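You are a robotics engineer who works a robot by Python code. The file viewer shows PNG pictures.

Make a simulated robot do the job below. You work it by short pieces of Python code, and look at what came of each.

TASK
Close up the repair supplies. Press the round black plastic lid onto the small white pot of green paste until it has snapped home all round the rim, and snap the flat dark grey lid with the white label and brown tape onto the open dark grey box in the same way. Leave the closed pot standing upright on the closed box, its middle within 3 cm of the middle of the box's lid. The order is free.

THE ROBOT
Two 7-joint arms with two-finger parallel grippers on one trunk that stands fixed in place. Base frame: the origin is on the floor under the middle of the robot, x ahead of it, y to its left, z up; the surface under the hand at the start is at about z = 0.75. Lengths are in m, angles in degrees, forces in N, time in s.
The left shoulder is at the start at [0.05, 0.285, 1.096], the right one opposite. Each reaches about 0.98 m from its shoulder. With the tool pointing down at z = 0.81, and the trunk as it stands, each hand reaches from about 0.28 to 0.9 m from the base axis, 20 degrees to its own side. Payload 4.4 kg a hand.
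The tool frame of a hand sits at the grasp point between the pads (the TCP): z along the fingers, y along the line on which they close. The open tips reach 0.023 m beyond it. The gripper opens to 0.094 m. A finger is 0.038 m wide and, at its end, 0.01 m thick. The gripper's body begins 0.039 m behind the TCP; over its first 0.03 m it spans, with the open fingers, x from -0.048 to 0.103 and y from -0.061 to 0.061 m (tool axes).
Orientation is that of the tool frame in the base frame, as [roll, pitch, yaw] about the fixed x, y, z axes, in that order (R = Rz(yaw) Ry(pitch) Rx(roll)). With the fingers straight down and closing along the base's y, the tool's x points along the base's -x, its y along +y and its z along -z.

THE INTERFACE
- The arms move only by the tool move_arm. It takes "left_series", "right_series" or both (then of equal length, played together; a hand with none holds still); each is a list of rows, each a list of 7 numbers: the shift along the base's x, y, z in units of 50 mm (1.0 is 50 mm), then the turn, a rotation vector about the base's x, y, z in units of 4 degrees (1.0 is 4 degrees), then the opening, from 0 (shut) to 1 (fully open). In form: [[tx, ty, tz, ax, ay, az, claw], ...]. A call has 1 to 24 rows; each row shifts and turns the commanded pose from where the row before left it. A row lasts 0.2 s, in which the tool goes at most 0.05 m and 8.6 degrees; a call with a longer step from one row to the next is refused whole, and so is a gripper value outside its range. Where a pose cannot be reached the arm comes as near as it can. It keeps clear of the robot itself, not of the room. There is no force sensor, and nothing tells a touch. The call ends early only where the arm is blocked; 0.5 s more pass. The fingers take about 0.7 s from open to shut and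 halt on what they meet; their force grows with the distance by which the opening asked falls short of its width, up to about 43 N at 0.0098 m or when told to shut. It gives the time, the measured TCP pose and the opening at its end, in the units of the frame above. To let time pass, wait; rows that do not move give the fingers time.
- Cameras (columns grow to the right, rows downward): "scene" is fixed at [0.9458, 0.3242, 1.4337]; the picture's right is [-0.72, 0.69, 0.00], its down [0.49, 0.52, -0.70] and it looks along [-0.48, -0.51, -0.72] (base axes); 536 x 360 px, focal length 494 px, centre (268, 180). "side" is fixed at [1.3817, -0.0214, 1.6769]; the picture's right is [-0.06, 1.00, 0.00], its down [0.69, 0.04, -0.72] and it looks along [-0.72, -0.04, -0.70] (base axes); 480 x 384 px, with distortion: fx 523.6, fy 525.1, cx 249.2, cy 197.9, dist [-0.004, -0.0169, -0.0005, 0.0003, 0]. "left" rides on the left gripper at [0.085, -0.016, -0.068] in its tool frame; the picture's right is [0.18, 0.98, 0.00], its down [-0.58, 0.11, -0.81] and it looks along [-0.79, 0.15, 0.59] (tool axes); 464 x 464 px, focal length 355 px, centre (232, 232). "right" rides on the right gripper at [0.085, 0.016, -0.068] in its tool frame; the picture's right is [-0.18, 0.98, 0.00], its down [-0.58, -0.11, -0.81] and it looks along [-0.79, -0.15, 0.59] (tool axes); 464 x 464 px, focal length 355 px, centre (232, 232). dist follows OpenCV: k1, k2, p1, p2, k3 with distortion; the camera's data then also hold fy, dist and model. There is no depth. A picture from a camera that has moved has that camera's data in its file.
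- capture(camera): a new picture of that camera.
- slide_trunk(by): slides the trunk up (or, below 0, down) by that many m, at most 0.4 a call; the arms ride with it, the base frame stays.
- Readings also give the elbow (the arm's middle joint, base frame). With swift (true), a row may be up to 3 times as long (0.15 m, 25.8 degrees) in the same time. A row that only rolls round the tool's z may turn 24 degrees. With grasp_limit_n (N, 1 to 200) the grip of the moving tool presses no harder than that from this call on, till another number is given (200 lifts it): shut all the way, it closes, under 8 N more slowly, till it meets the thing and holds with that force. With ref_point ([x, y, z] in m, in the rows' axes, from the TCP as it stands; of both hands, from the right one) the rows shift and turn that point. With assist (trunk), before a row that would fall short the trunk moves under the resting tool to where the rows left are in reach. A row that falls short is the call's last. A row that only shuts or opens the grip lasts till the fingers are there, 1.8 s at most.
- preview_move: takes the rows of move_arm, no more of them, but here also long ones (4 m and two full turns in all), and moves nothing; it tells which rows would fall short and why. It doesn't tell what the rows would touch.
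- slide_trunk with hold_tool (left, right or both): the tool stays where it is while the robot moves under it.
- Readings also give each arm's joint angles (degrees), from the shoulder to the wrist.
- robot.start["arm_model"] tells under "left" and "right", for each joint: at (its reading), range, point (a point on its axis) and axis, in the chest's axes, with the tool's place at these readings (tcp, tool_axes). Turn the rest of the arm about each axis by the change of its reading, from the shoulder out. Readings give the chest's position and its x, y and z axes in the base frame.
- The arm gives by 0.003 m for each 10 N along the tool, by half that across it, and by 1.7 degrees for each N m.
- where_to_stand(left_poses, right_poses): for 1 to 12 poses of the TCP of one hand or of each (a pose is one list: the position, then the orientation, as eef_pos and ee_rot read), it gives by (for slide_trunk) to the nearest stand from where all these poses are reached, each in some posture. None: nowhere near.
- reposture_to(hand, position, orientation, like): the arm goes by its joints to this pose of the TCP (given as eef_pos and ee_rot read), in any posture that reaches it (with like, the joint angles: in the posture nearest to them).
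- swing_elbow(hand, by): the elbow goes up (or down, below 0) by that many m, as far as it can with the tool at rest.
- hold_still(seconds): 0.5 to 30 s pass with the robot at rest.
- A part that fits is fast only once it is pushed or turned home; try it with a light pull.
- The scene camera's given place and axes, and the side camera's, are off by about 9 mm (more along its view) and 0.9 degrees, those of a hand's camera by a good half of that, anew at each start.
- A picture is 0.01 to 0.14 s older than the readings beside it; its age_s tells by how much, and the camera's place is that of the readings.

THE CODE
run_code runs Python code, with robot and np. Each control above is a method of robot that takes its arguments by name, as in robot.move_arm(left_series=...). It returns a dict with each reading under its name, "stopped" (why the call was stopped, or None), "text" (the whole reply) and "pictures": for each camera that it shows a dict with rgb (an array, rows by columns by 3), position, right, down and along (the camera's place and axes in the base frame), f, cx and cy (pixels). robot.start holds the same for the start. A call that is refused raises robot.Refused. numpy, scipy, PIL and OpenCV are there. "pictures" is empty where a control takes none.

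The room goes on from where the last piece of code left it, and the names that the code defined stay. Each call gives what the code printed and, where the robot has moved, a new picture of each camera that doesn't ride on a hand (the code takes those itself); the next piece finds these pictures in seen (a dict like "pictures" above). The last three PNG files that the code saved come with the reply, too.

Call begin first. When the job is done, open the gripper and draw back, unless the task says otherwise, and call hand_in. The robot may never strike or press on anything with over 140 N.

Request:
begin()

```text
The code runs in /workdir/runs/start0.
time_s: 0.0
left_eef_pos: [0.6164, 0.1935, 1.0484]
left_ee_rot: [179.9, 0.0, -180.0]
left_grip_width: 0.0941
left_joint angles: [80.1, 32.0, -59.9, 94.6, 82.9, -115.2, 58.7]
left_elbow: [0.4121, 0.4929, 1.0451]
right_eef_pos: [0.6196, -0.3428, 0.9778]
right_ee_rot: [179.9, 0.0, -180.0]
right_grip_width: 0.0938
right_joint angles: [74.5, 49.6, -62.3, 96.9, -98.4, 106.7, -136.4]
right_elbow: [0.327, -0.5915, 1.028]
trunk travel left (down, up): [-0.175, 0.388]
chest position: [-0.0001, -0.0009, 1.0959]
chest axes: [[1.0, 0.0002, 0.0], [-0.0002, 1.0, 0.0], [0.0, 0.0, 1.0]]
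at 0 s; pictures: scene, side
```

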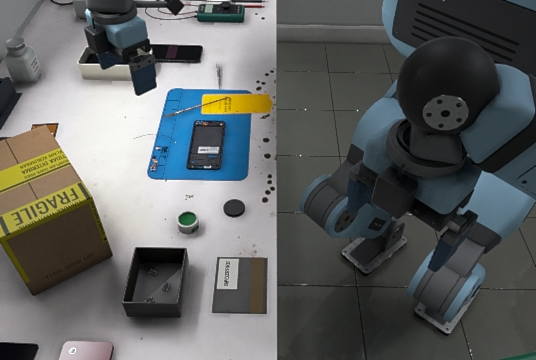

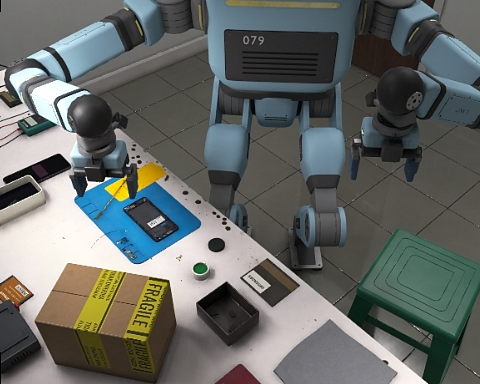

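```python
import numpy as np, cv2
from PIL import Image
print(robot.start.keys())
print(robot.start['text'])
for k,v in robot.start['pictures'].items():
    print(k,{a:b for a,b in v.items() if a!='rgb'})
print(robot.start['arm_model'])
def save(p,name,s=2,box=None):
    im=p['rgb'] if isinstance(p,dict) else p
    if box is not None:
        im=im[box[1]:box[3],box[0]:box[2]]
    im=cv2.resize(np.ascontiguousarray(im),None,fx=s,fy=s,interpolation=cv2.INTER_CUBIC)
    Image.fromarray(im).save(name)
P=robot.start['pictures']
save(P['scene'],'a.png',5,(100,170,290,340))
save(P['side'],'b.png',6,(170,220,320,360))
l=robot.capture(camera='left');r=robot.capture(camera='right')
print(l.keys(), l['text'])
save(np.hstack([l['pictures']['left']['rgb'],r['pictures']['right']['rgb']]),'c.png',1.5)
```

```text
dict_keys(['stopped', 'text', 'time_s', 'left_eef_pos', 'left_ee_rot', 'left_grip_width', 'left_joint angles', 'left_elbow', 'right_eef_pos', 'right_ee_rot', 'right_grip_width', 'right_joint angles', 'right_elbow', 'trunk travel left (down, up)', 'chest position', 'chest axes', 'pictures', 'arm_model'])
time_s: 0.0
left_eef_pos: [0.6164, 0.1935, 1.0484]
left_ee_rot: [179.9, 0.0, -180.0]
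left_grip_width: 0.0941
left_joint angles: [80.1, 32.0, -59.9, 94.6, 82.9, -115.2, 58.7]
left_elbow: [0.4121, 0.4929, 1.0451]
right_eef_pos: [0.6196, -0.3428, 0.9778]
right_ee_rot: [179.9, 0.0, -180.0]
right_grip_width: 0.0938
right_joint angles: [74.5, 49.6, -62.3, 96.9, -98.4, 106.7, -136.4]
right_elbow: [0.327, -0.5915, 1.028]
trunk travel left (down, up): [-0.175, 0.388]
chest position: [-0.0001, -0.0009, 1.0959]
chest axes: [[1.0, 0.0002, 0.0], [-0.0002, 1.0, 0.0], [0.0, 0.0, 1.0]]
scene {'position': array([0.9458, 0.3242, 1.4337]), 'right': array([-0.724 ,  0.6898,  0.    ]), 'down': array([ 0.4938,  0.5183, -0.6982]), 'along': array([-0.4816, -0.5055, -0.7159]), 'f': 494.5, 'cx': 268.0, 'cy': 180.0, 'age_s': 0.048}
right {'position': array([ 0.5334, -0.3266,  1.0476]), 'right': array([ 1.841e-01,  9.829e-01, -6.000e-04]), 'down': array([ 0.5804, -0.1082,  0.8071]), 'along': array([ 0.7932, -0.1489, -0.5904]), 'f': 354.7, 'cx': 232.0, 'cy': 232.0, 'age_s': 0.051}
left {'position': array([0.5313, 0.1765, 1.1181]), 'right': array([-1.847e-01,  9.828e-01,  5.000e-04]), 'down': array([0.5811, 0.1088, 0.8065]), 'along': array([ 0.7926,  0.1493, -0.5912]), 'f': 354.7, 'cx': 232.0, 'cy': 232.0, 'age_s': 0.022}
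side {'position': array([ 1.3817, -0.0214,  1.6769]), 'right': array([-0.0575,  0.9983,  0.    ]), 'down': array([ 0.6945,  0.04  , -0.7184]), 'along': array([-0.7172, -0.0413, -0.6956]), 'f': 523.6, 'cx': 249.2, 'cy': 197.9, 'fy': 525.1, 'dist': array([-0.004 , -0.0169, -0.0005,  0.0003,  0.    ]), 'model': 'radial', 'age_s': 0.029}
{'left': {'at': [80.11, 32.05, -59.92, 94.57, 82.89, -115.17, 58.72], 'range': [[-66.0, 170.0], [-23.0, 147.0], [-147.0, 147.0], [2.0, 144.0], [-164.0, 164.0], [-115.0, 115.0], [-172.0, 172.0]], 'point': [[0.05, 0.2094, 0.0], [0.05, 0.285, 0.0], [0.1552, 0.3519, -0.0183], [0.4115, 0.4932, -0.0528], [0.4892, 0.4036, -0.0006], [0.617, 0.1932, 0.115], [0.617, 0.1932, 0.06]], 'axis': [[0.0, -1.0, 0.0], [0.1717, 0.0, 0.9852], [-0.835, -0.5306, 0.1455], [0.1134, -0.4249, -0.8981], [-0.4701, 0.7734, -0.4253], [-0.8545, -0.5195, -0.0001], [-0.0001, 0.0, 1.0]], 'slides': [False, False, False, False, False, False, False], 'tcp': [0.617, 0.1932, -0.047], 'tool_axes': [[-1.0, -0.0002, -0.0001], [-0.0002, 1.0, 0.0], [0.0001, 0.0, -1.0]]}, 'right': {'at': [74.47, 49.57, -62.27, 96.9, -98.41, 106.66, -136.35], 'range': [[-66.0, 170.0], [-23.0, 147.0], [-147.0, 147.0], [2.0, 144.0], [-164.0, 164.0], [-115.0, 115.0], [-172.0, 172.0]], 'point': [[0.05, -0.2094, 0.0], [0.05, -0.285, 0.0], [0.1287, -0.3809, -0.0219], [0.3279, -0.5932, -0.0676], [0.4309, -0.5223, -0.0337], [0.6194, -0.3424, 0.0443], [0.6194, -0.3424, -0.0107]], 'axis': [[0.0, -1.0, 0.0], [-0.2678, 0.0, -0.9635], [0.6248, -0.7612, -0.1737], [-0.1041, -0.3017, 0.9477], [0.6931, 0.6614, 0.2867], [-0.6904, 0.7235, 0.0001], [-0.0001, 0.0, -1.0]], 'slides': [False, False, False, False, False, False, False], 'tcp': [0.6194, -0.3424, -0.1177], 'tool_axes': [[-1.0, -0.0002, 0.0001], [-0.0002, 1.0, 0.0],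 [-0.0001, 0.0, -1.0]]}}
dict_keys(['stopped', 'text', 'taken', 'pictures']) taken
at 0 s; pictures: a.png, b.png, c.png
```

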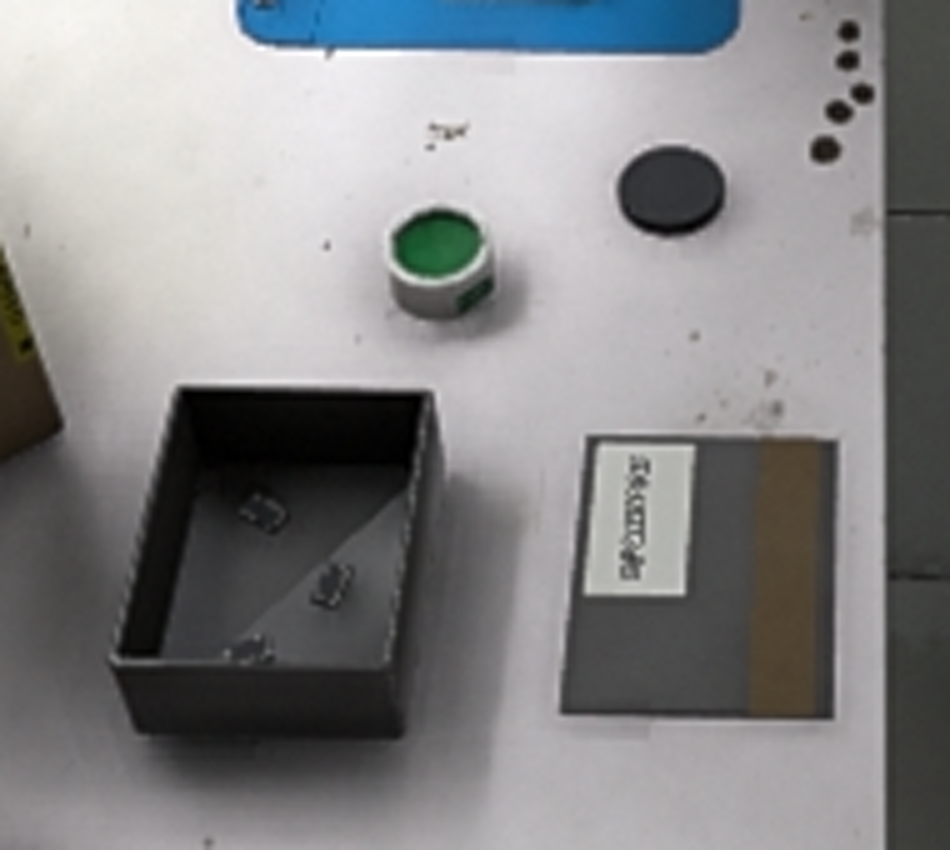

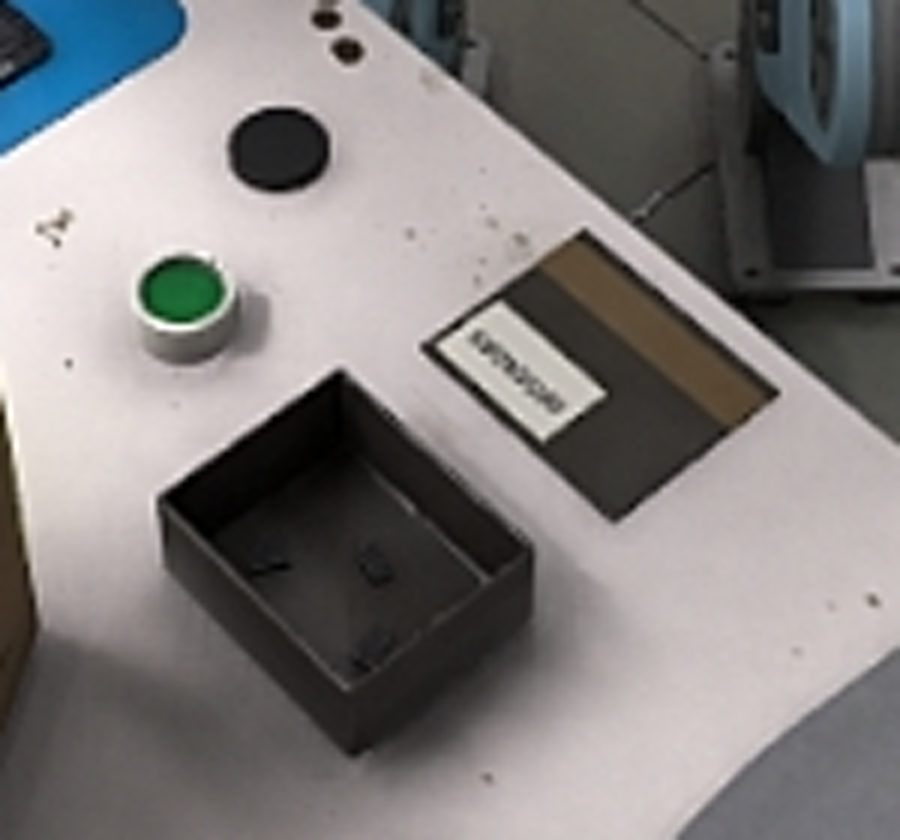

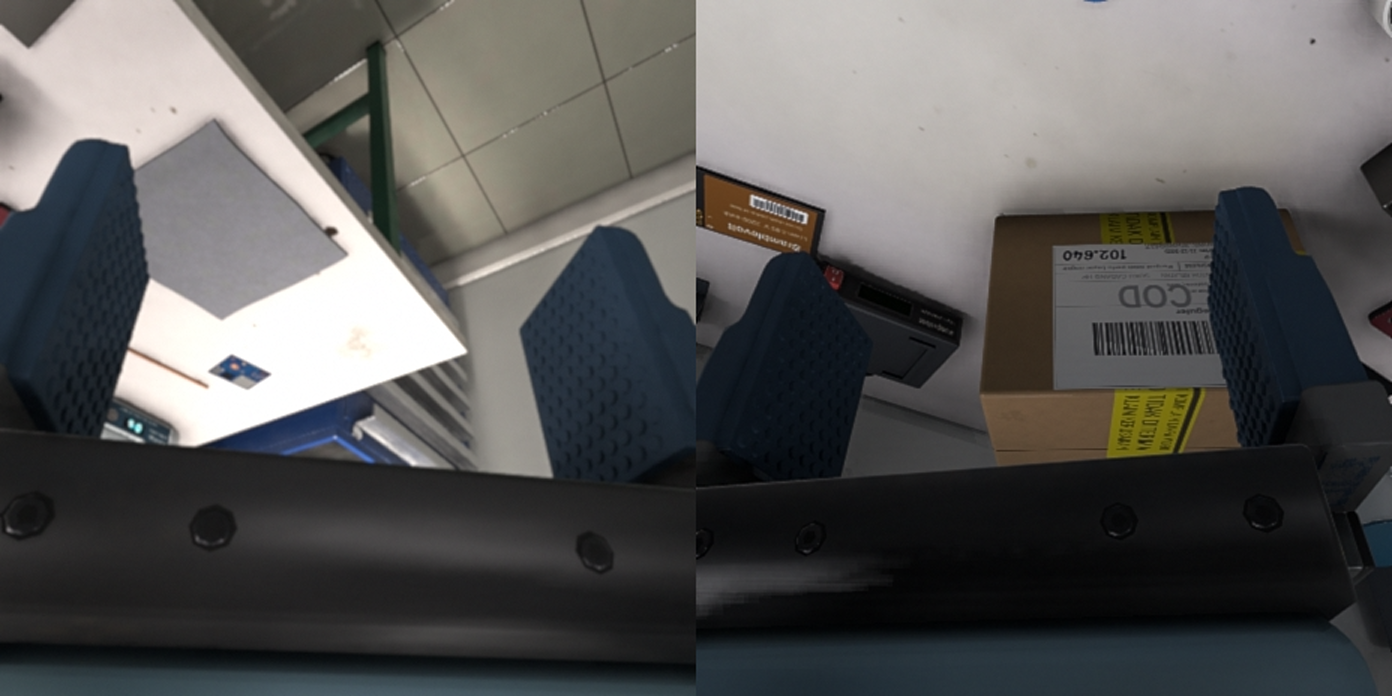

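```python
from scipy.spatial.transform import Rotation as Rot
def ray(p,u,v):
    if 'dist' in p:
        K=np.array([[p['f'],0,p['cx']],[0,p['fy'],p['cy']],[0,0,1]])
        x,y=cv2.undistortPoints(np.array([[[u,v]]],float),K,np.array(p['dist']))[0,0]
    else:
        x=(u-p['cx'])/p['f'];y=(v-p['cy'])/p['f']
    d=np.array(p['along'])+x*np.array(p['right'])+y*np.array(p['down'])
    return np.array(p['position']),d/np.linalg.norm(d)
def onz(p,u,v,z):
    o,d=ray(p,u,v);return o+d*(z-o[2])/d[2]
def tri(obs):
    A=np.zeros((3,3));b=np.zeros(3);rs=[]
    for p,u,v in obs:
        o,d=ray(p,u,v);M=np.eye(3)-np.outer(d,d);A+=M;b+=M@o;rs.append((o,M))
    X=np.linalg.solve(A,b)
    return X,[round(float(np.linalg.norm(M@(X-o))),4) for o,M in rs]
def proj(p,X):
    X=np.atleast_2d(X)-np.array(p['position'])
    z=X@np.array(p['along']);x=X@np.array(p['right'])/z;y=X@np.array(p['down'])/z
    if 'dist' in p:
        k1,k2,p1,p2,k3=p['dist'];r2=x*x+y*y;s=1+k1*r2+k2*r2*r2
        x,y=x*s+2*p1*x*y+p2*(r2+2*x*x),y*s+p1*(r2+2*y*y)+2*p2*x*y
    return np.c_[p['cx']+p['f']*x,p['cy']+p.get('fy',p['f'])*y]
np.set_printoptions(precision=4,suppress=True,linewidth=150)
A=lambda u,v:(P['scene'],100+(u+.5)/5-.5,170+(v+.5)/5-.5)
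B=lambda u,v:(P['side'],170+(u+.5)/6-.5,220+(v+.5)/6-.5)
pts={'lid1':((587,436),(420,346)),'lid2':((839,440),(585,229)),'lid3':((834,718),(780,392)),'lid4':((560,714),(616,521)),
'box1':((178,388),(158,497)),'box2':((433,391),(341,369)),'box3':((390,667),(535,548)),'box4':((110,660),(350,690)),'box4b':((137,735),(354,756)),
'pot':((440,245),(184,291)),'cap':((671,187),(280,147)),'spot':((825,149),(347,49)),'spot2':((326,245),(68,362))}
T={}
for k,(a,b) in pts.items():
    T[k],e=tri([A(*a),B(*b)]);print(k,T[k],e)
for a,b in [('lid1','lid2'),('lid2','lid3'),('lid3','lid4'),('lid4','lid1'),('box1','box2'),('box2','box3'),('box3','box4'),('box4','box1')]:
    d=T[b]-T[a];print(a,b,np.linalg.norm(d),np.degrees(np.arctan2(d[1],d[0])))
print(onz(*A(884,100),.75),onz(*A(884,800),.75))
print(onz(*B(365,0),.75),onz(*B(899,445),.75))
```

```text
lid1 [ 0.6748 -0.0845  0.7509] [0.0028, 0.0028]
lid2 [ 0.6144 -0.026   0.7491] [0.0031, 0.0031]
lid3 [0.6858 0.0472 0.7481] [0.003, 0.003]
lid4 [ 0.7461 -0.0109  0.75  ] [0.0029, 0.0029]
box1 [ 0.7734 -0.1655  0.7907] [0.0026, 0.0026]
box2 [ 0.7149 -0.109   0.7888] [0.0031, 0.0031]
box3 [ 0.784  -0.0382  0.788 ] [0.0031, 0.0031]
box4 [ 0.8426 -0.095   0.7907] [0.0031, 0.0031]
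box4b [ 0.8432 -0.0944  0.75  ] [0.0023, 0.0023]
pot [ 0.6679 -0.1714  0.7685] [0.0032, 0.0032]
cap [ 0.5853 -0.1452  0.7555] [0.0034, 0.0034]
spot [ 0.5284 -0.124   0.7503] [0.0028, 0.0028]
spot2 [ 0.69   -0.2123  0.7517] [0.0029, 0.0029]
lid1 lid2 0.0841748929532594 135.89804836834082
lid2 lid3 0.10222411785787042 45.66422230457662
lid3 lid4 0.08374371971942055 -43.914584658025305
lid4 lid1 0.10249599371794554 -134.09244965220577
box1 box2 0.08135253426918079 136.0446090935452
box2 box3 0.09896258633486832 45.697983168060254
box3 box4 0.08162734037875068 -44.096169389174335
box4 box1 0.09876020416876775 -134.4474700853276
[ 0.4919 -0.1292  0.75  ] [0.6917 0.0757 0.75  ]
[ 0.5044 -0.1178  0.75  ] [0.7112 0.0906 0.75  ]
at 0 s; pictures: none, as the robot has not moved
```

```python
S=lambda u,v:(P['scene'],u,v);D=lambda u,v:(P['side'],u,v)
print('carton bottom corner',tri([S(112,255),D(176,325)]), tri([S(32,294),D(155,383)]))
print('carton top', tri([S(90,198),D(172,281)]),tri([S(46,124),D(67,264)]))
def RofE(e): return Rot.from_euler('xyz',e,degrees=True)
def Rz(a): return Rot.from_euler('z',a,degrees=True)
R0=RofE([180,0,180])
def down(yaw,tilt=0):
    # tilt>0: fingers lean toward -x_tool (the way the camera looks)
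    return Rz(yaw)*R0*Rot.from_euler('y',-tilt,degrees=True)
last=robot.start
cmd={h:[np.array(last[h+'_eef_pos']),RofE(last[h+'_ee_rot']),1.0] for h in('left','right')}
def meas(h): return np.array(last[h+'_eef_pos']),RofE(last[h+'_ee_rot'])
def sync(h):
    cmd[h][0],cmd[h][1]=meas(h)
def rows_to(h,pos=None,R=None,claw=None,step=0.03,rstep=6,n=None):
    p0,Rc,c0=cmd[h]
    pos=p0 if pos is None else np.array(pos,float);R=Rc if R is None else R;claw=c0 if claw is None else claw
    d=pos-p0;rv=np.degrees((R*Rc.inv()).as_rotvec())
    if n is None: n=max(1,int(np.ceil(np.linalg.norm(d)/step-1e-9)),int(np.ceil(np.linalg.norm(rv)/rstep-1e-9)))
    return [[*map(float,d/n/0.05),*map(float,rv/n/4),float(claw)] for _ in range(n)],pos,R,claw
def report(h):
    p,R=meas(h)
    print(h,'t',last['time_s'],'pos',p,'err mm',np.round((p-cmd[h][0])*1000,1),'rot',np.round(last[h+'_ee_rot'],1),'rerr',np.round(np.degrees((R*cmd[h][1].inv()).as_rotvec()),2),'w',last[h+'_grip_width'],'j',np.round(last[h+'_joint angles']).astype(int),'stop',last['stopped'])
def go(h,pos=None,R=None,claw=None,step=0.03,rstep=6,n=None,quiet=False,settle=0,**kw):
    global last
    rows,pos,R,claw=rows_to(h,pos,R,claw,step,rstep,n)
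    rows+= [[0,0,0,0,0,0,float(claw)]]*settle
    for i in range(0,len(rows),24):
        last=robot.move_arm(**{h+'_series':rows[i:i+24]},**kw)
        if last['stopped']:
            print('STOPPED',last['text']);sync(h);cmd[h][2]=claw;return False
    cmd[h]=[pos,R,claw]
    if not quiet: report(h)
    return True
def prev(h,pos=None,R=None):
    rows,*_=rows_to(h,pos,R,n=12)
    print(robot.preview_move(**{h+'_series':rows})['text'])
shots={}
def cap(c,name=None):
    p=robot.capture(camera=c)['pictures'][c]
    if c in('left','right'): p['tcp']=meas(c)
    if name: shots[name]=p
    return p
nn=np.array([0.7071,-0.7071,0]);tt=np.array([0.7071,0.7071,0]);Z=np.array([0,0,1.])
prev('left',[0.58,0.08,0.86],down(-45))
prev('left',[0.58,0.08,0.785],down(-45))
```

```text
carton bottom corner (array([ 0.8017, -0.2063,  0.752 ]), [0.0046, 0.0046]) (array([ 0.9312, -0.2243,  0.7572]), [0.0036, 0.0036])
carton top (array([ 0.804 , -0.1981,  0.9025]), [0.0043, 0.0043]) (array([ 0.7713, -0.4056,  0.8973]), [0.005, 0.005])
every row is in reach
every row is in reach
at 0 s; pictures: scene, side
```

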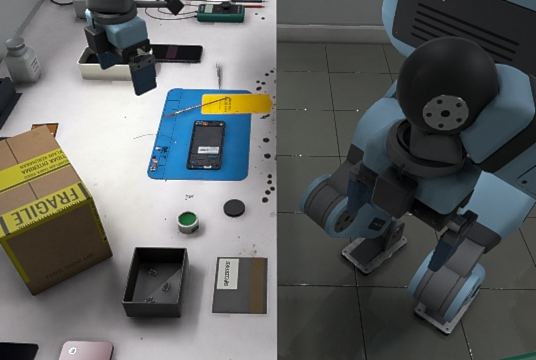

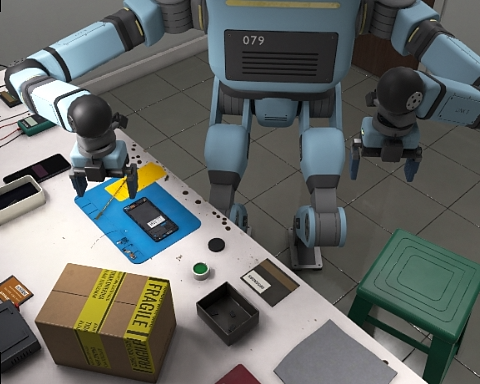

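```python
go('left',[0.59,0.07,0.87],down(-45))
p=cap('left','L1');save(p,'a.png',2)
go('left',[0.585,0.075,0.80],down(-45))
p=cap('left','L2');save(p,'b.png',2)
```

```text
left t 2.1 pos [0.5895 0.0718 0.8704] err mm [-0.5  1.8  0.4] rot [-180.    -0.1  135.2] rerr [0.07 0.07 0.2 ] w 0.0941 j [ 79  24 -84  95  80 -92  25] stop None
left t 3.2 pos [0.587  0.0756 0.8009] err mm [2.  0.6 0.9] rot [-180.    -0.1  135.3] rerr [0.07 0.07 0.3 ] w 0.0941 j [ 74  25 -87  94  75 -87  24] stop None
at 3 s; pictures: scene, side, a.png, b.png
```

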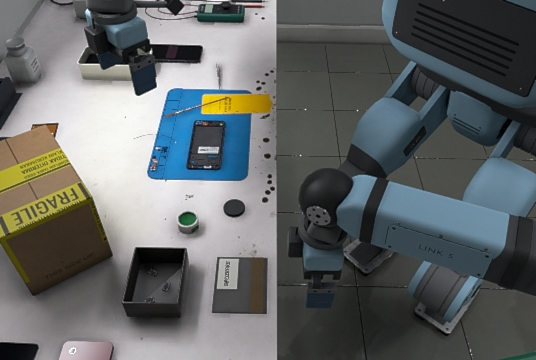

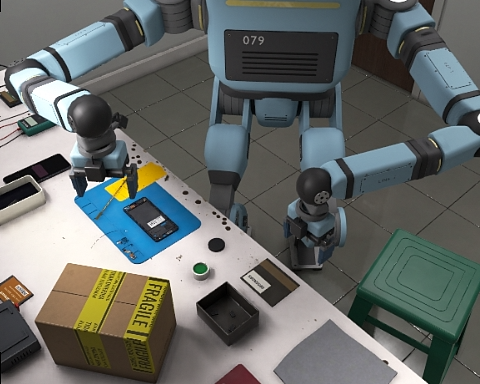

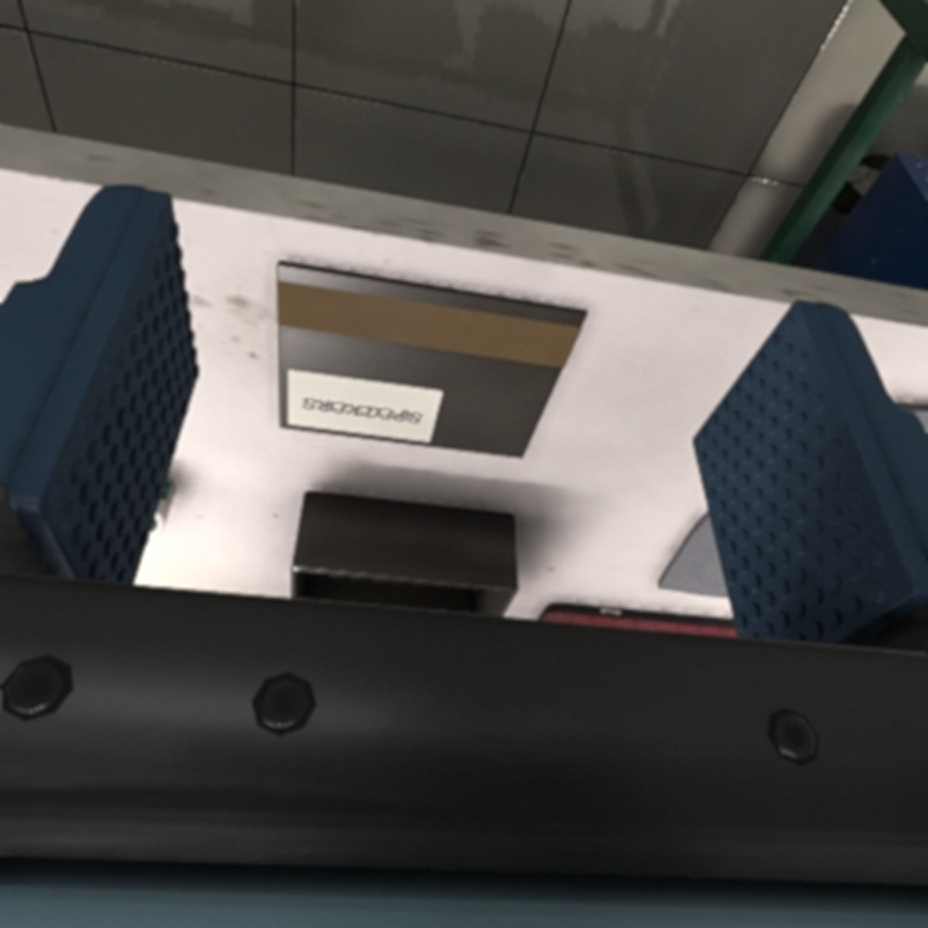

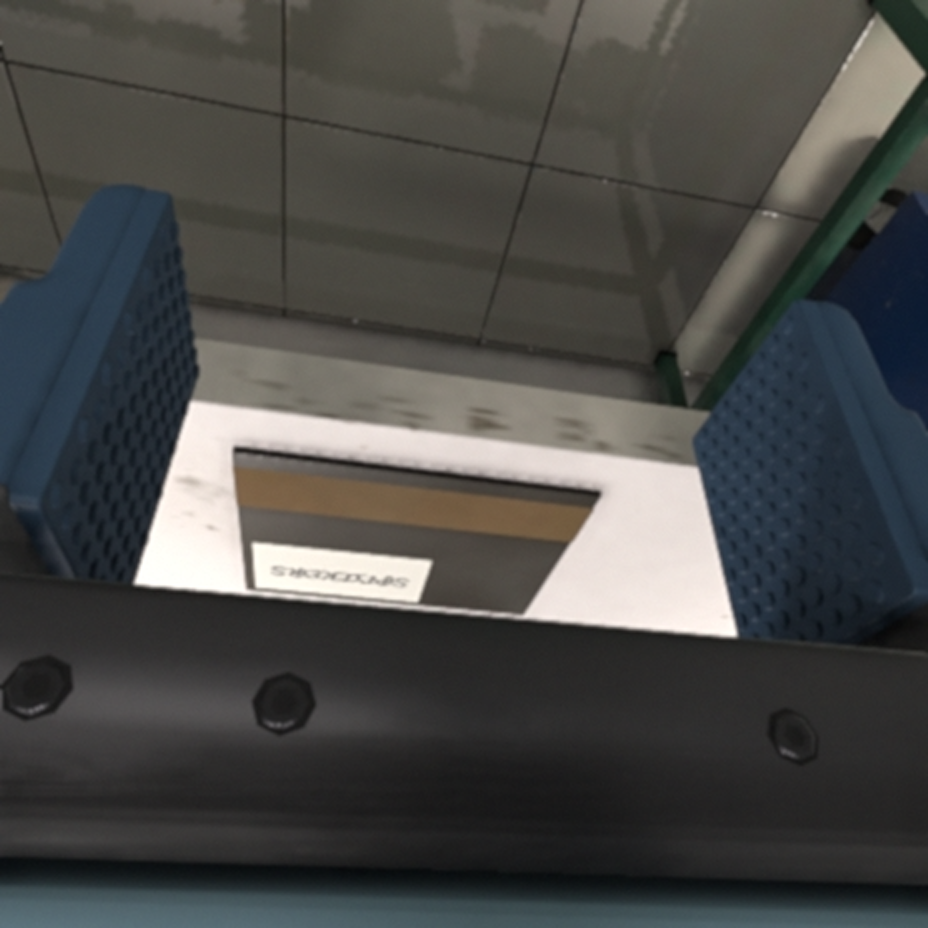

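```python
c=0.385*nn+0.468*tt
go('left',c+Z*0.80,down(-45,25))
go('left',c+Z*0.745,down(-45,25),step=0.02,settle=2)
p=cap('left','L3');save(p,'a.png',2);print(p['position'])
uv=proj(p,T['lid2']*.5+T['lid3']*.5)[0].astype(int);print(uv)
save(p,'b.png',5,(max(0,uv[0]-140),uv[1]-40,uv[0]+140,uv[1]+90))
```

```text
left t 4.6 pos [0.6043 0.0578 0.7997] err mm [ 1.1 -0.9 -0.3] rot [-179.7   25.2  135.1] rerr [-0.33  0.05 -0.03] w 0.0941 j [ 69  30 -84 100  60 -66  27] stop None
left t 5.7 pos [0.6048 0.0575 0.7456] err mm [ 1.6 -1.2  0.6] rot [-179.8   25.1  135.1] rerr [-0.2   0.06  0.02] w 0.0941 j [ 65  29 -86  97  56 -62  26] stop None
[0.5183 0.1214 0.7717]
[207 254]
at 6 s; pictures: scene, side, a.png, b.png
```

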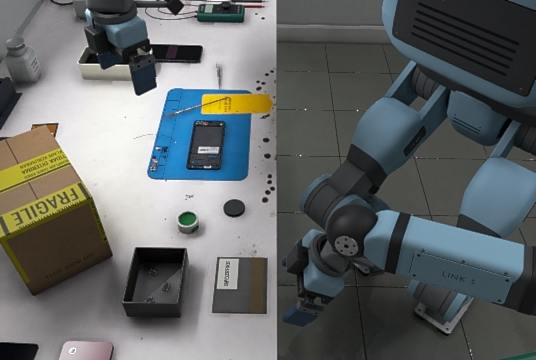

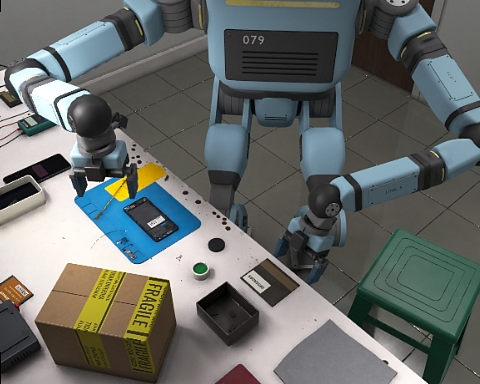

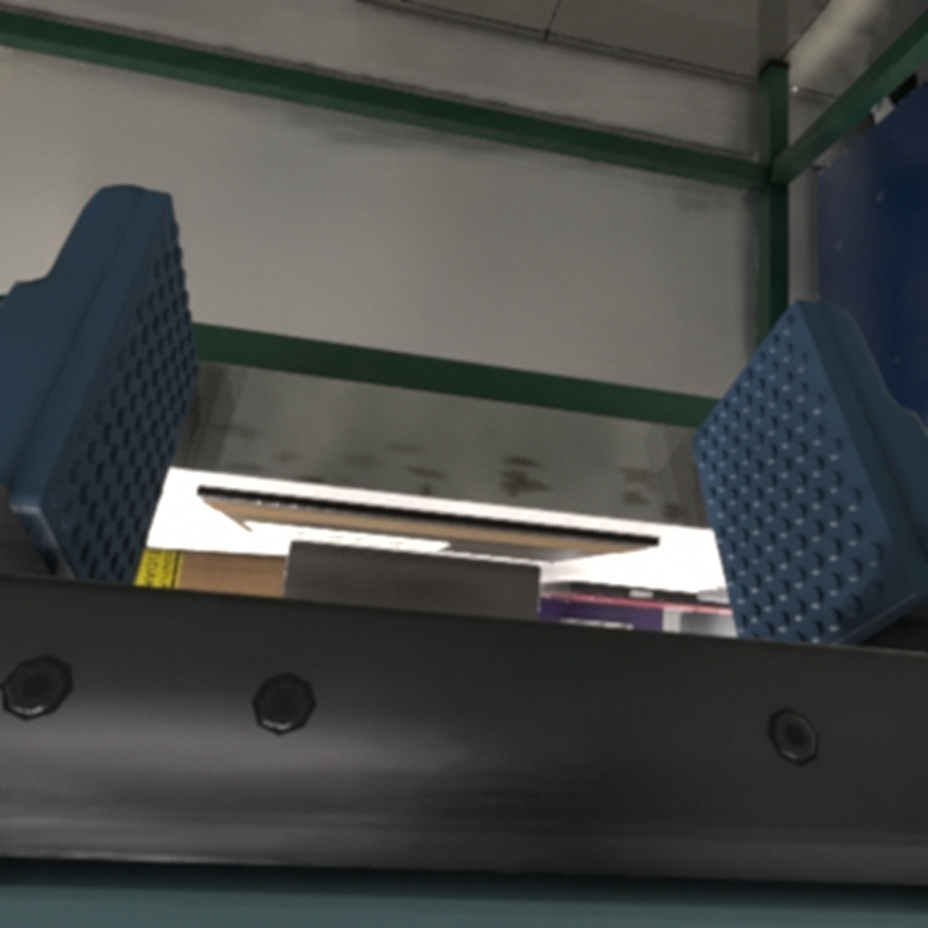

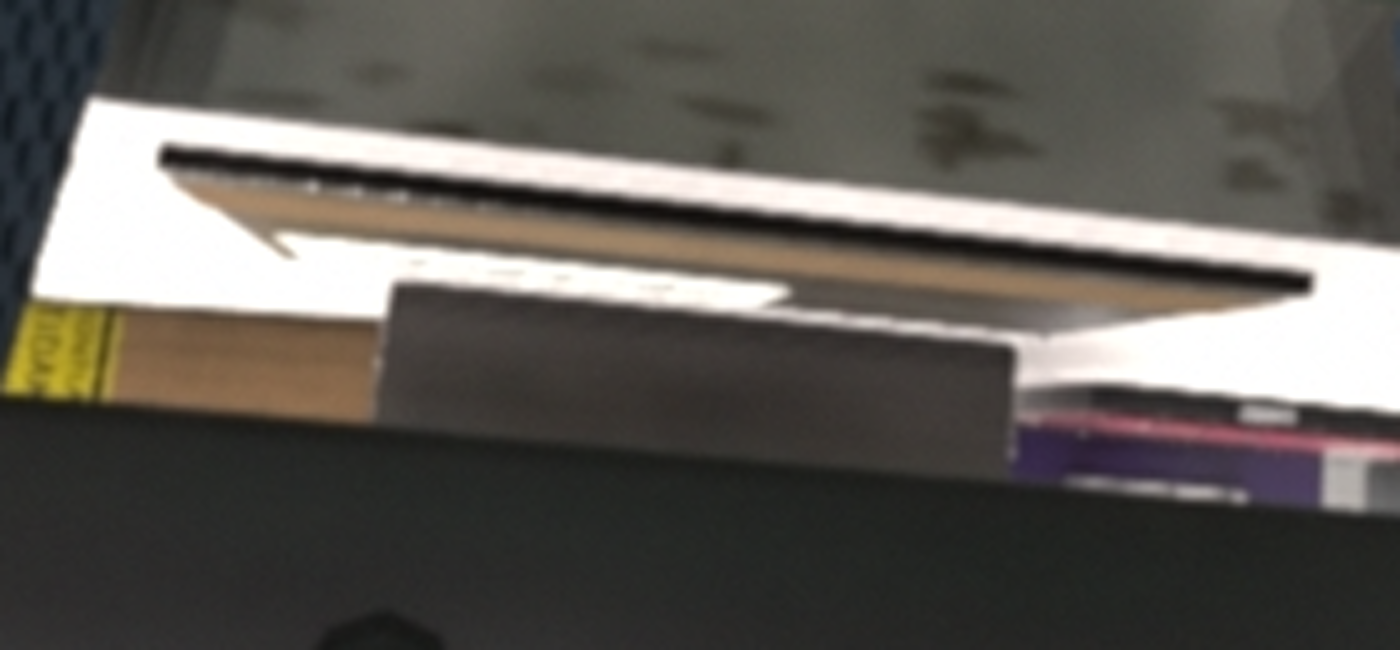

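```python
c=0.385*nn+0.335*tt
go('left',c+Z*0.755,down(-45,25),step=0.025,settle=3)
p=cap('left','L4');save(p,'a.png',2);print(p['position'])
uv=proj(p,T['pot']*.5+T['cap']*.5)[0].astype(int);print(uv)
save(p['rgb'][::-1,::-1],'b.png',7,(464-uv[0]-90,464-uv[1]-50,464-uv[0]+90,464-uv[1]+50))
go('left',0.44*nn+0.335*tt+Z*0.83,down(-45,0),step=0.02,settle=3)
p=cap('left','L5');save(p,'c.png',2)
```

```text
left t 7.6 pos [ 0.5097 -0.0347  0.7566] err mm [0.6 0.7 1.6] rot [-179.8   25.1  135.1] rerr [-0.2   0.06  0.02] w 0.0941 j [ 64  20 -89 106  48 -70  43] stop None
[0.4223 0.0274 0.7817]
[191 276]
left t 9.3 pos [ 0.5477 -0.0733  0.8323] err mm [-0.3  0.9  2.3] rot [-179.8    0.1  134.9] rerr [-0.21  0.07 -0.1 ] w 0.0941 j [ 74   7 -84  87  74 -93  34] stop None
at 9 s; pictures: scene, side, a.png, b.png, c.png
```

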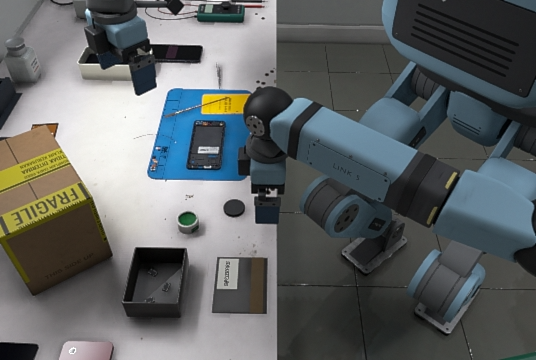

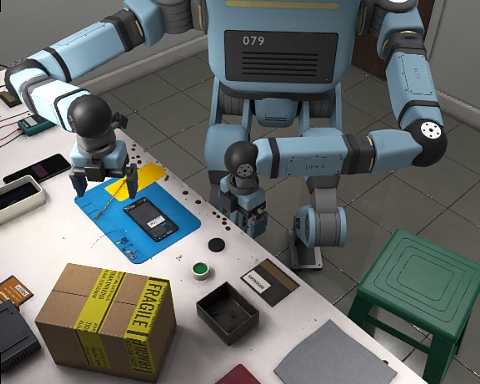

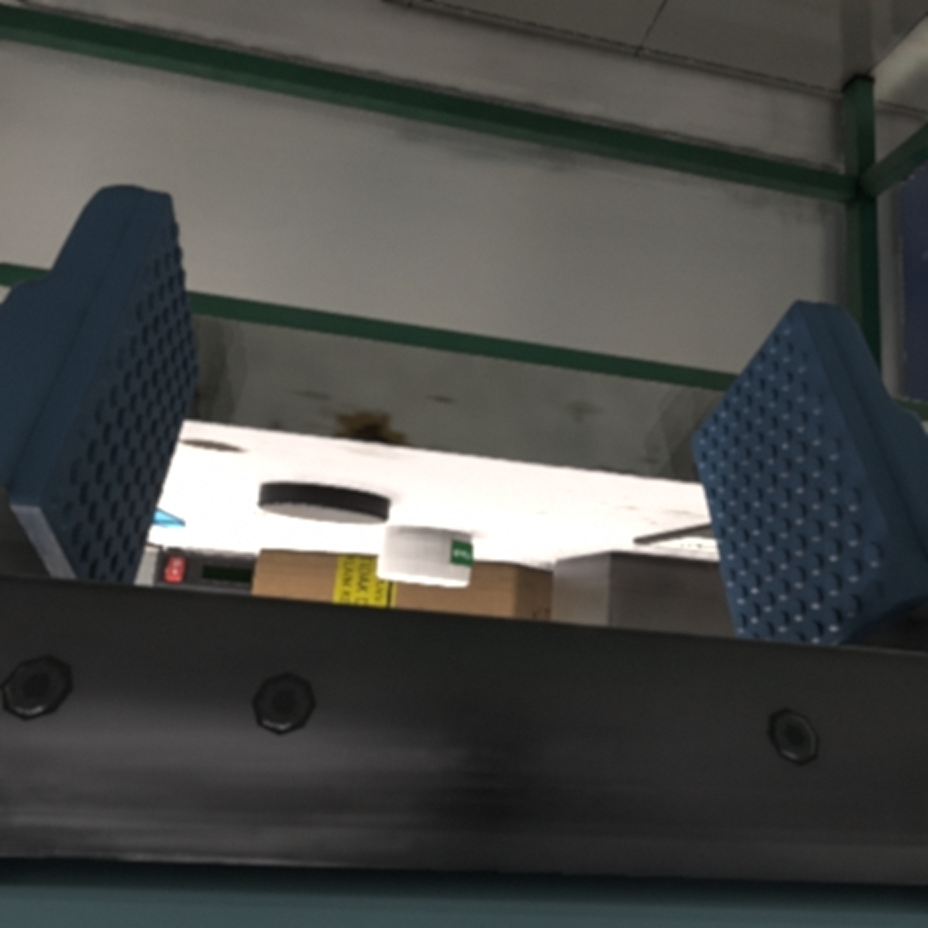

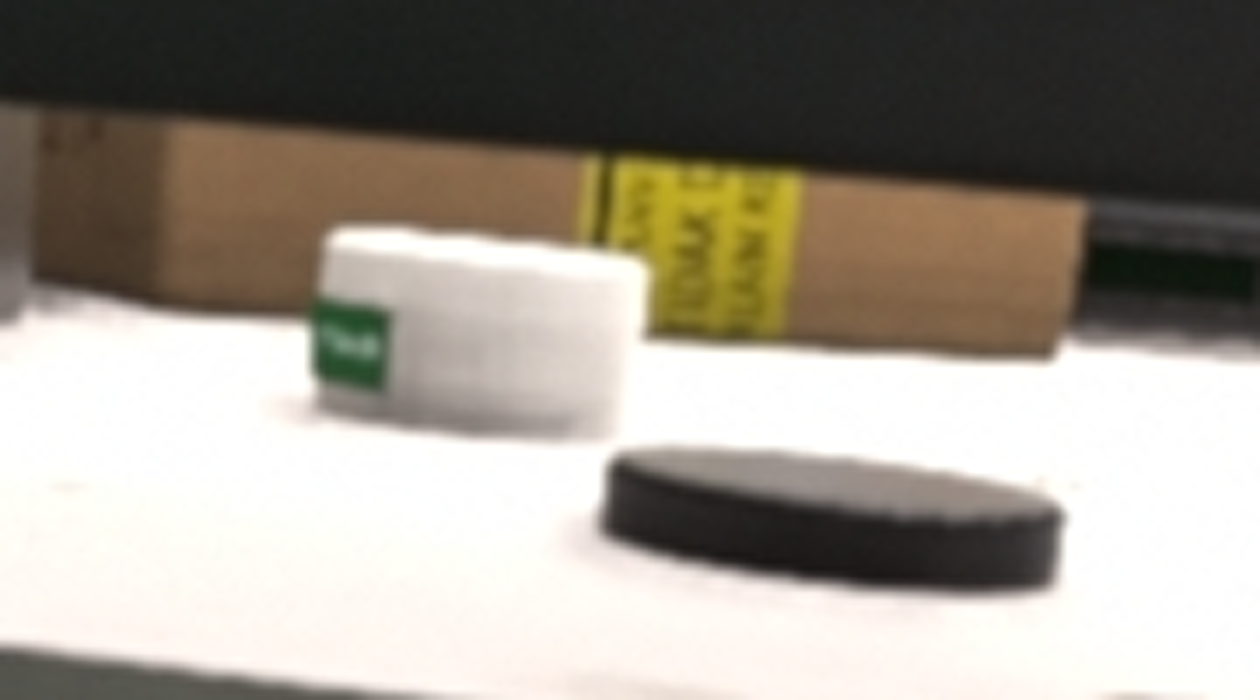

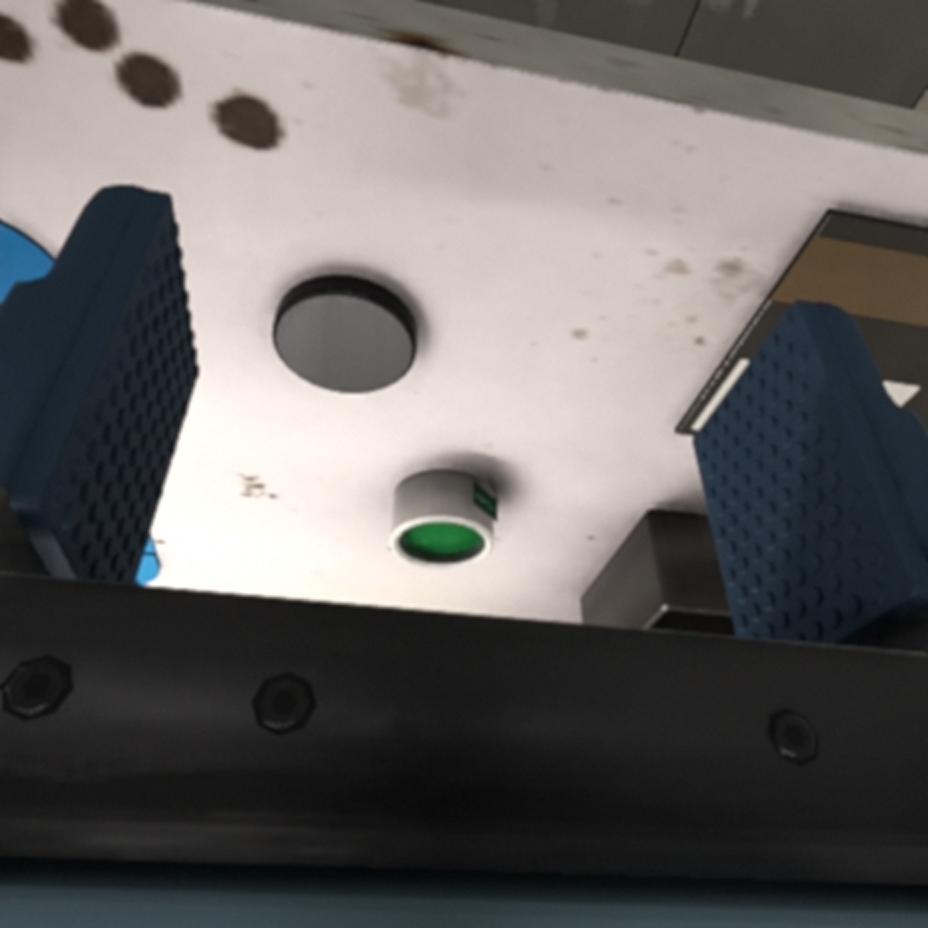

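```python
go('left',[0.52,0.22,0.90],down(-45,0))
for yaw in (45,-135):
  for q in ([0.68,-0.0186,0.80],[0.779,-0.102,0.82]):
    print(yaw,q);prev('right',q,down(yaw))
```

```text
left t 12.0 pos [0.5216 0.221  0.9015] err mm [1.6 1.  1.5] rot [-179.8    0.3  134.8] rerr [-0.35 -0.07 -0.2 ] w 0.0941 j [ 76  47 -78 115  82 -95  21] stop None
45 [0.68, -0.0186, 0.8]
every row is in reach
45 [0.779, -0.102, 0.82]
right hand would fall short: row 10, 11, 12 (row 10: joint 7 at its end (1 is at the shoulder); short by 0.006 m and 1.0 degrees; another posture of the arm reaches the last pose; with assist the robot looks for a place from which the rows are in reach)
-135 [0.68, -0.0186, 0.8]
every row is in reach
-135 [0.779, -0.102, 0.82]
every row is in reach
at 12 s; pictures: scene, side
```

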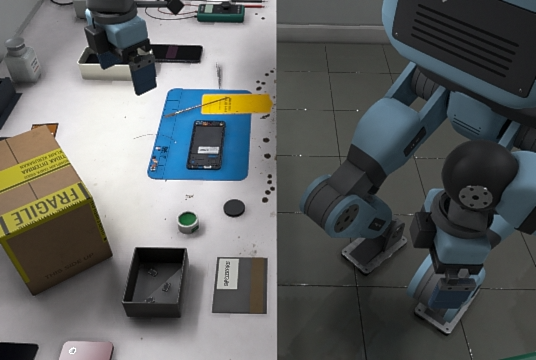

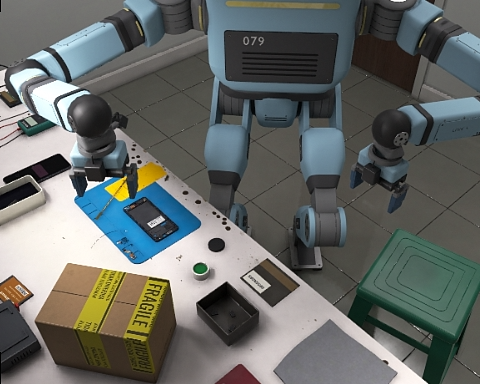

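```python
def look(Q,yaw,z,ahead,name,h='right'):
    f=Rz(yaw).apply([1,0,0]);pos=np.array([Q[0],Q[1],z])-f*ahead
    ok=go(h,pos,down(yaw),settle=3);print('  elbow',last[h+'_elbow'])
    return cap(h,name)
go('right',[0.60,-0.20,0.95])
Q=[0.69,-0.04]
ims=[]
for i,yaw in enumerate([20,-45,-90,-135]):
    ims.append(look(Q,yaw,0.88,0.07,'R%d'%i)['rgb'][:310])
save(np.vstack([np.hstack(ims[:2]),np.hstack(ims[2:])]),'a.png',1.6)
```

```text
right t 13.4 pos [ 0.5988 -0.1982  0.9467] err mm [-1.2  1.8 -3.3] rot [ 180.    0. -180.] rerr [-0.1 -0.  -0. ] w 0.0938 j [  79   38  -73  100  -97  101 -120] stop None
right t 15.5 pos [ 0.6249 -0.062   0.8807] err mm [0.7 1.9 0.7] rot [-179.5    0.1 -160.3] rerr [-0.44 -0.26 -0.3 ] w 0.0938 j [  77   21  -79   88 -103   96 -134] stop None
  elbow [0.4407, -0.4176, 1.0089]
right t 18.6 pos [0.6385 0.0098 0.8801] err mm [-2.   0.3  0.1] rot [179.9   0.  135. ] rerr [ 0.07 -0.07  0.  ] w 0.0938 j [  75   10  -75   78 -108   98  -70] stop None
  elbow [0.4541, -0.3361, 0.9899]
right t 20.9 pos [0.6883 0.0315 0.8802] err mm [-1.7  1.5  0.2] rot [-180.    -0.2   90. ] rerr [ 0.2  0.  -0. ] w 0.0938 j [  75    4  -73   65 -110   98  -33] stop None
  elbow [0.4561, -0.2921, 0.9933]
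right t 23.2 pos [0.7387 0.0104 0.8812] err mm [-0.8  0.9  1.2] rot [-179.9    0.2   45. ] rerr [-0.07  0.21 -0.  ] w 0.0938 j [  75    1  -68   53 -115   98    3] stop None
  elbow [0.4609, -0.272, 0.9974]
at 23 s; pictures: scene, side, a.png
```

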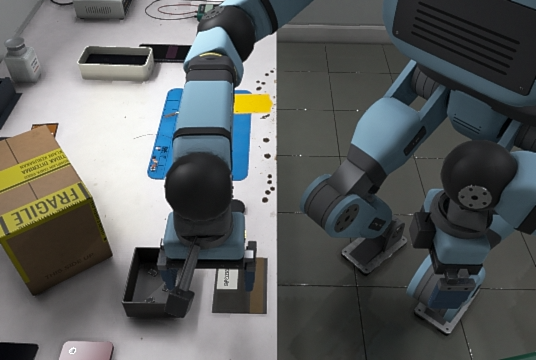

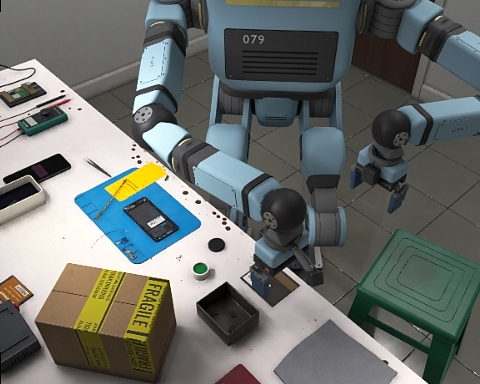

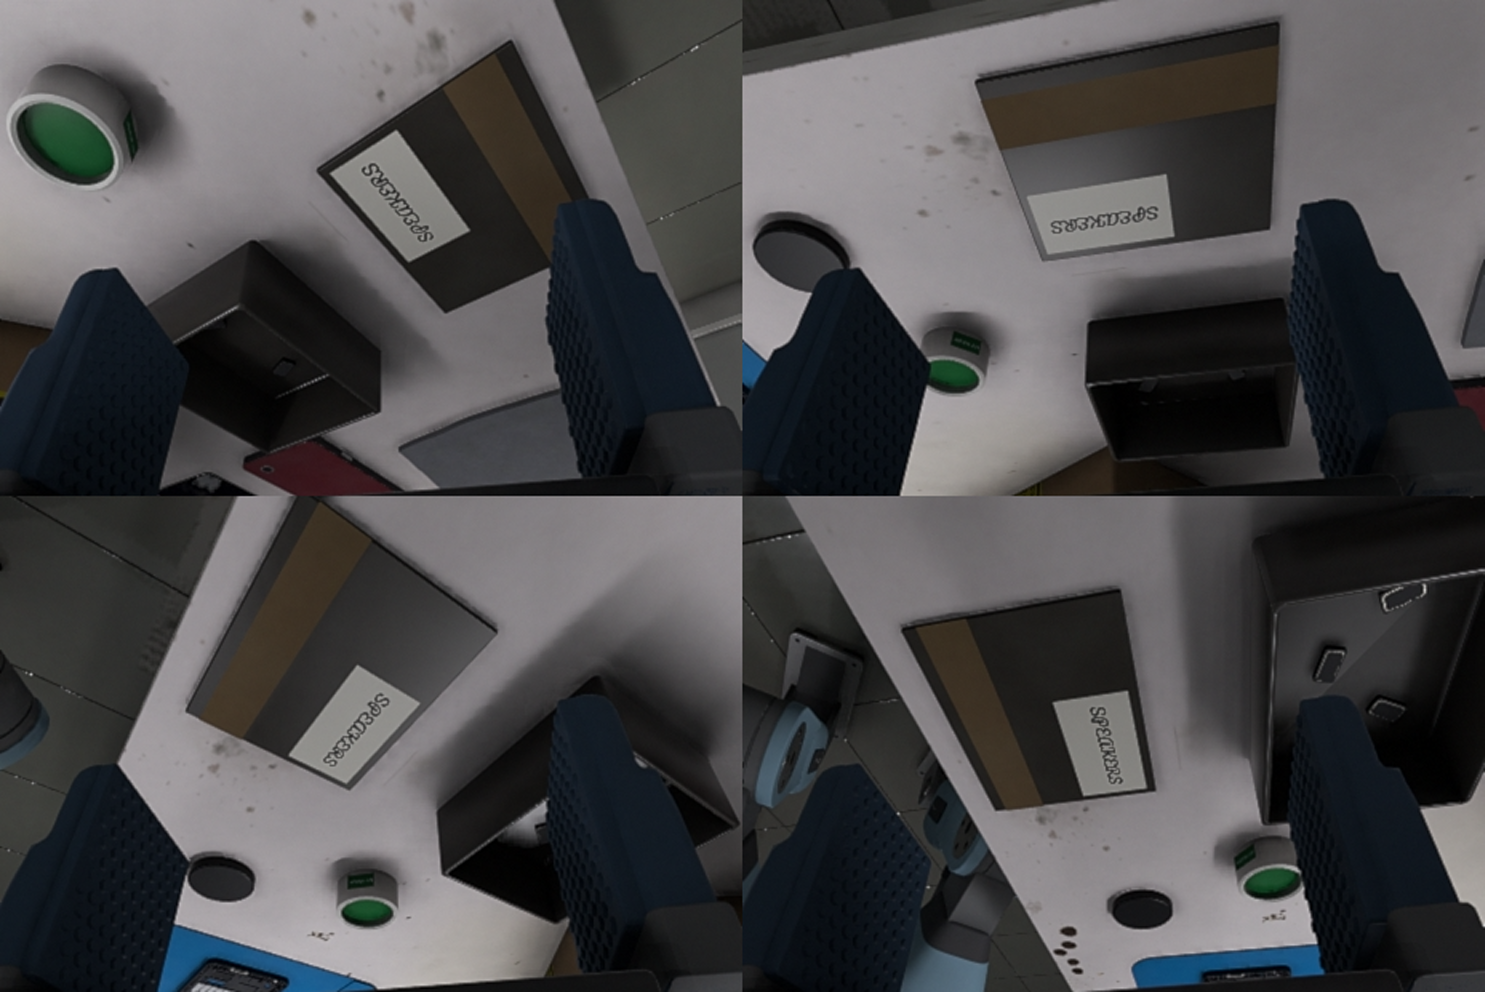

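```python
ims=[]
ims.append(look([0.779,-0.102],-135,0.89,0.045,'R4')['rgb'][:310])
ims.append(look([0.69,-0.045],-185,0.87,0.05,'R5')['rgb'][:310])
ims.append(look([0.685,-0.03],-135,0.82,0.005,'R6')['rgb'][:310])
ims.append(look([0.685,-0.03],-45,0.825,0.02,'R7')['rgb'][:310])
save(np.vstack([np.hstack(ims[:2]),np.hstack(ims[2:])]),'a.png',1.6)
```

```text
right t 24.7 pos [ 0.8091 -0.0698  0.8889] err mm [-1.7  0.4 -1.1] rot [-179.9    0.2   45.1] rerr [-0.07  0.21  0.1 ] w 0.0938 j [  80    1  -68   37 -114   94  -12] stop None
  elbow [0.463, -0.2709, 1.0293]
right t 27.3 pos [ 0.7396 -0.049   0.8699] err mm [-0.2  0.4 -0.1] rot [180.   -0.1  -5.1] rerr [-0.01 -0.1  -0.1 ] w 0.0938 j [  72    7  -64   60 -118  100   51] stop None
  elbow [0.4544, -0.3199, 0.9716]
right t 29.8 pos [ 0.6882 -0.0245  0.8202] err mm [-0.3  2.   0.2] rot [-180.     0.    44.8] rerr [ 0.   0.  -0.2] w 0.0938 j [  68   10  -71   69 -115   96   10] stop None
  elbow [0.4405, -0.336, 0.9486]
right t 33.5 pos [ 0.6704 -0.0146  0.8227] err mm [-0.5  1.3 -2.3] rot [-179.7    0.2  135.1] rerr [-0.35  0.07  0.1 ] w 0.0938 j [  73   11  -80   72 -108   92  -76] stop None
  elbow [0.45, -0.349, 0.9825]
at 34 s; pictures: scene, side, a.png
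```

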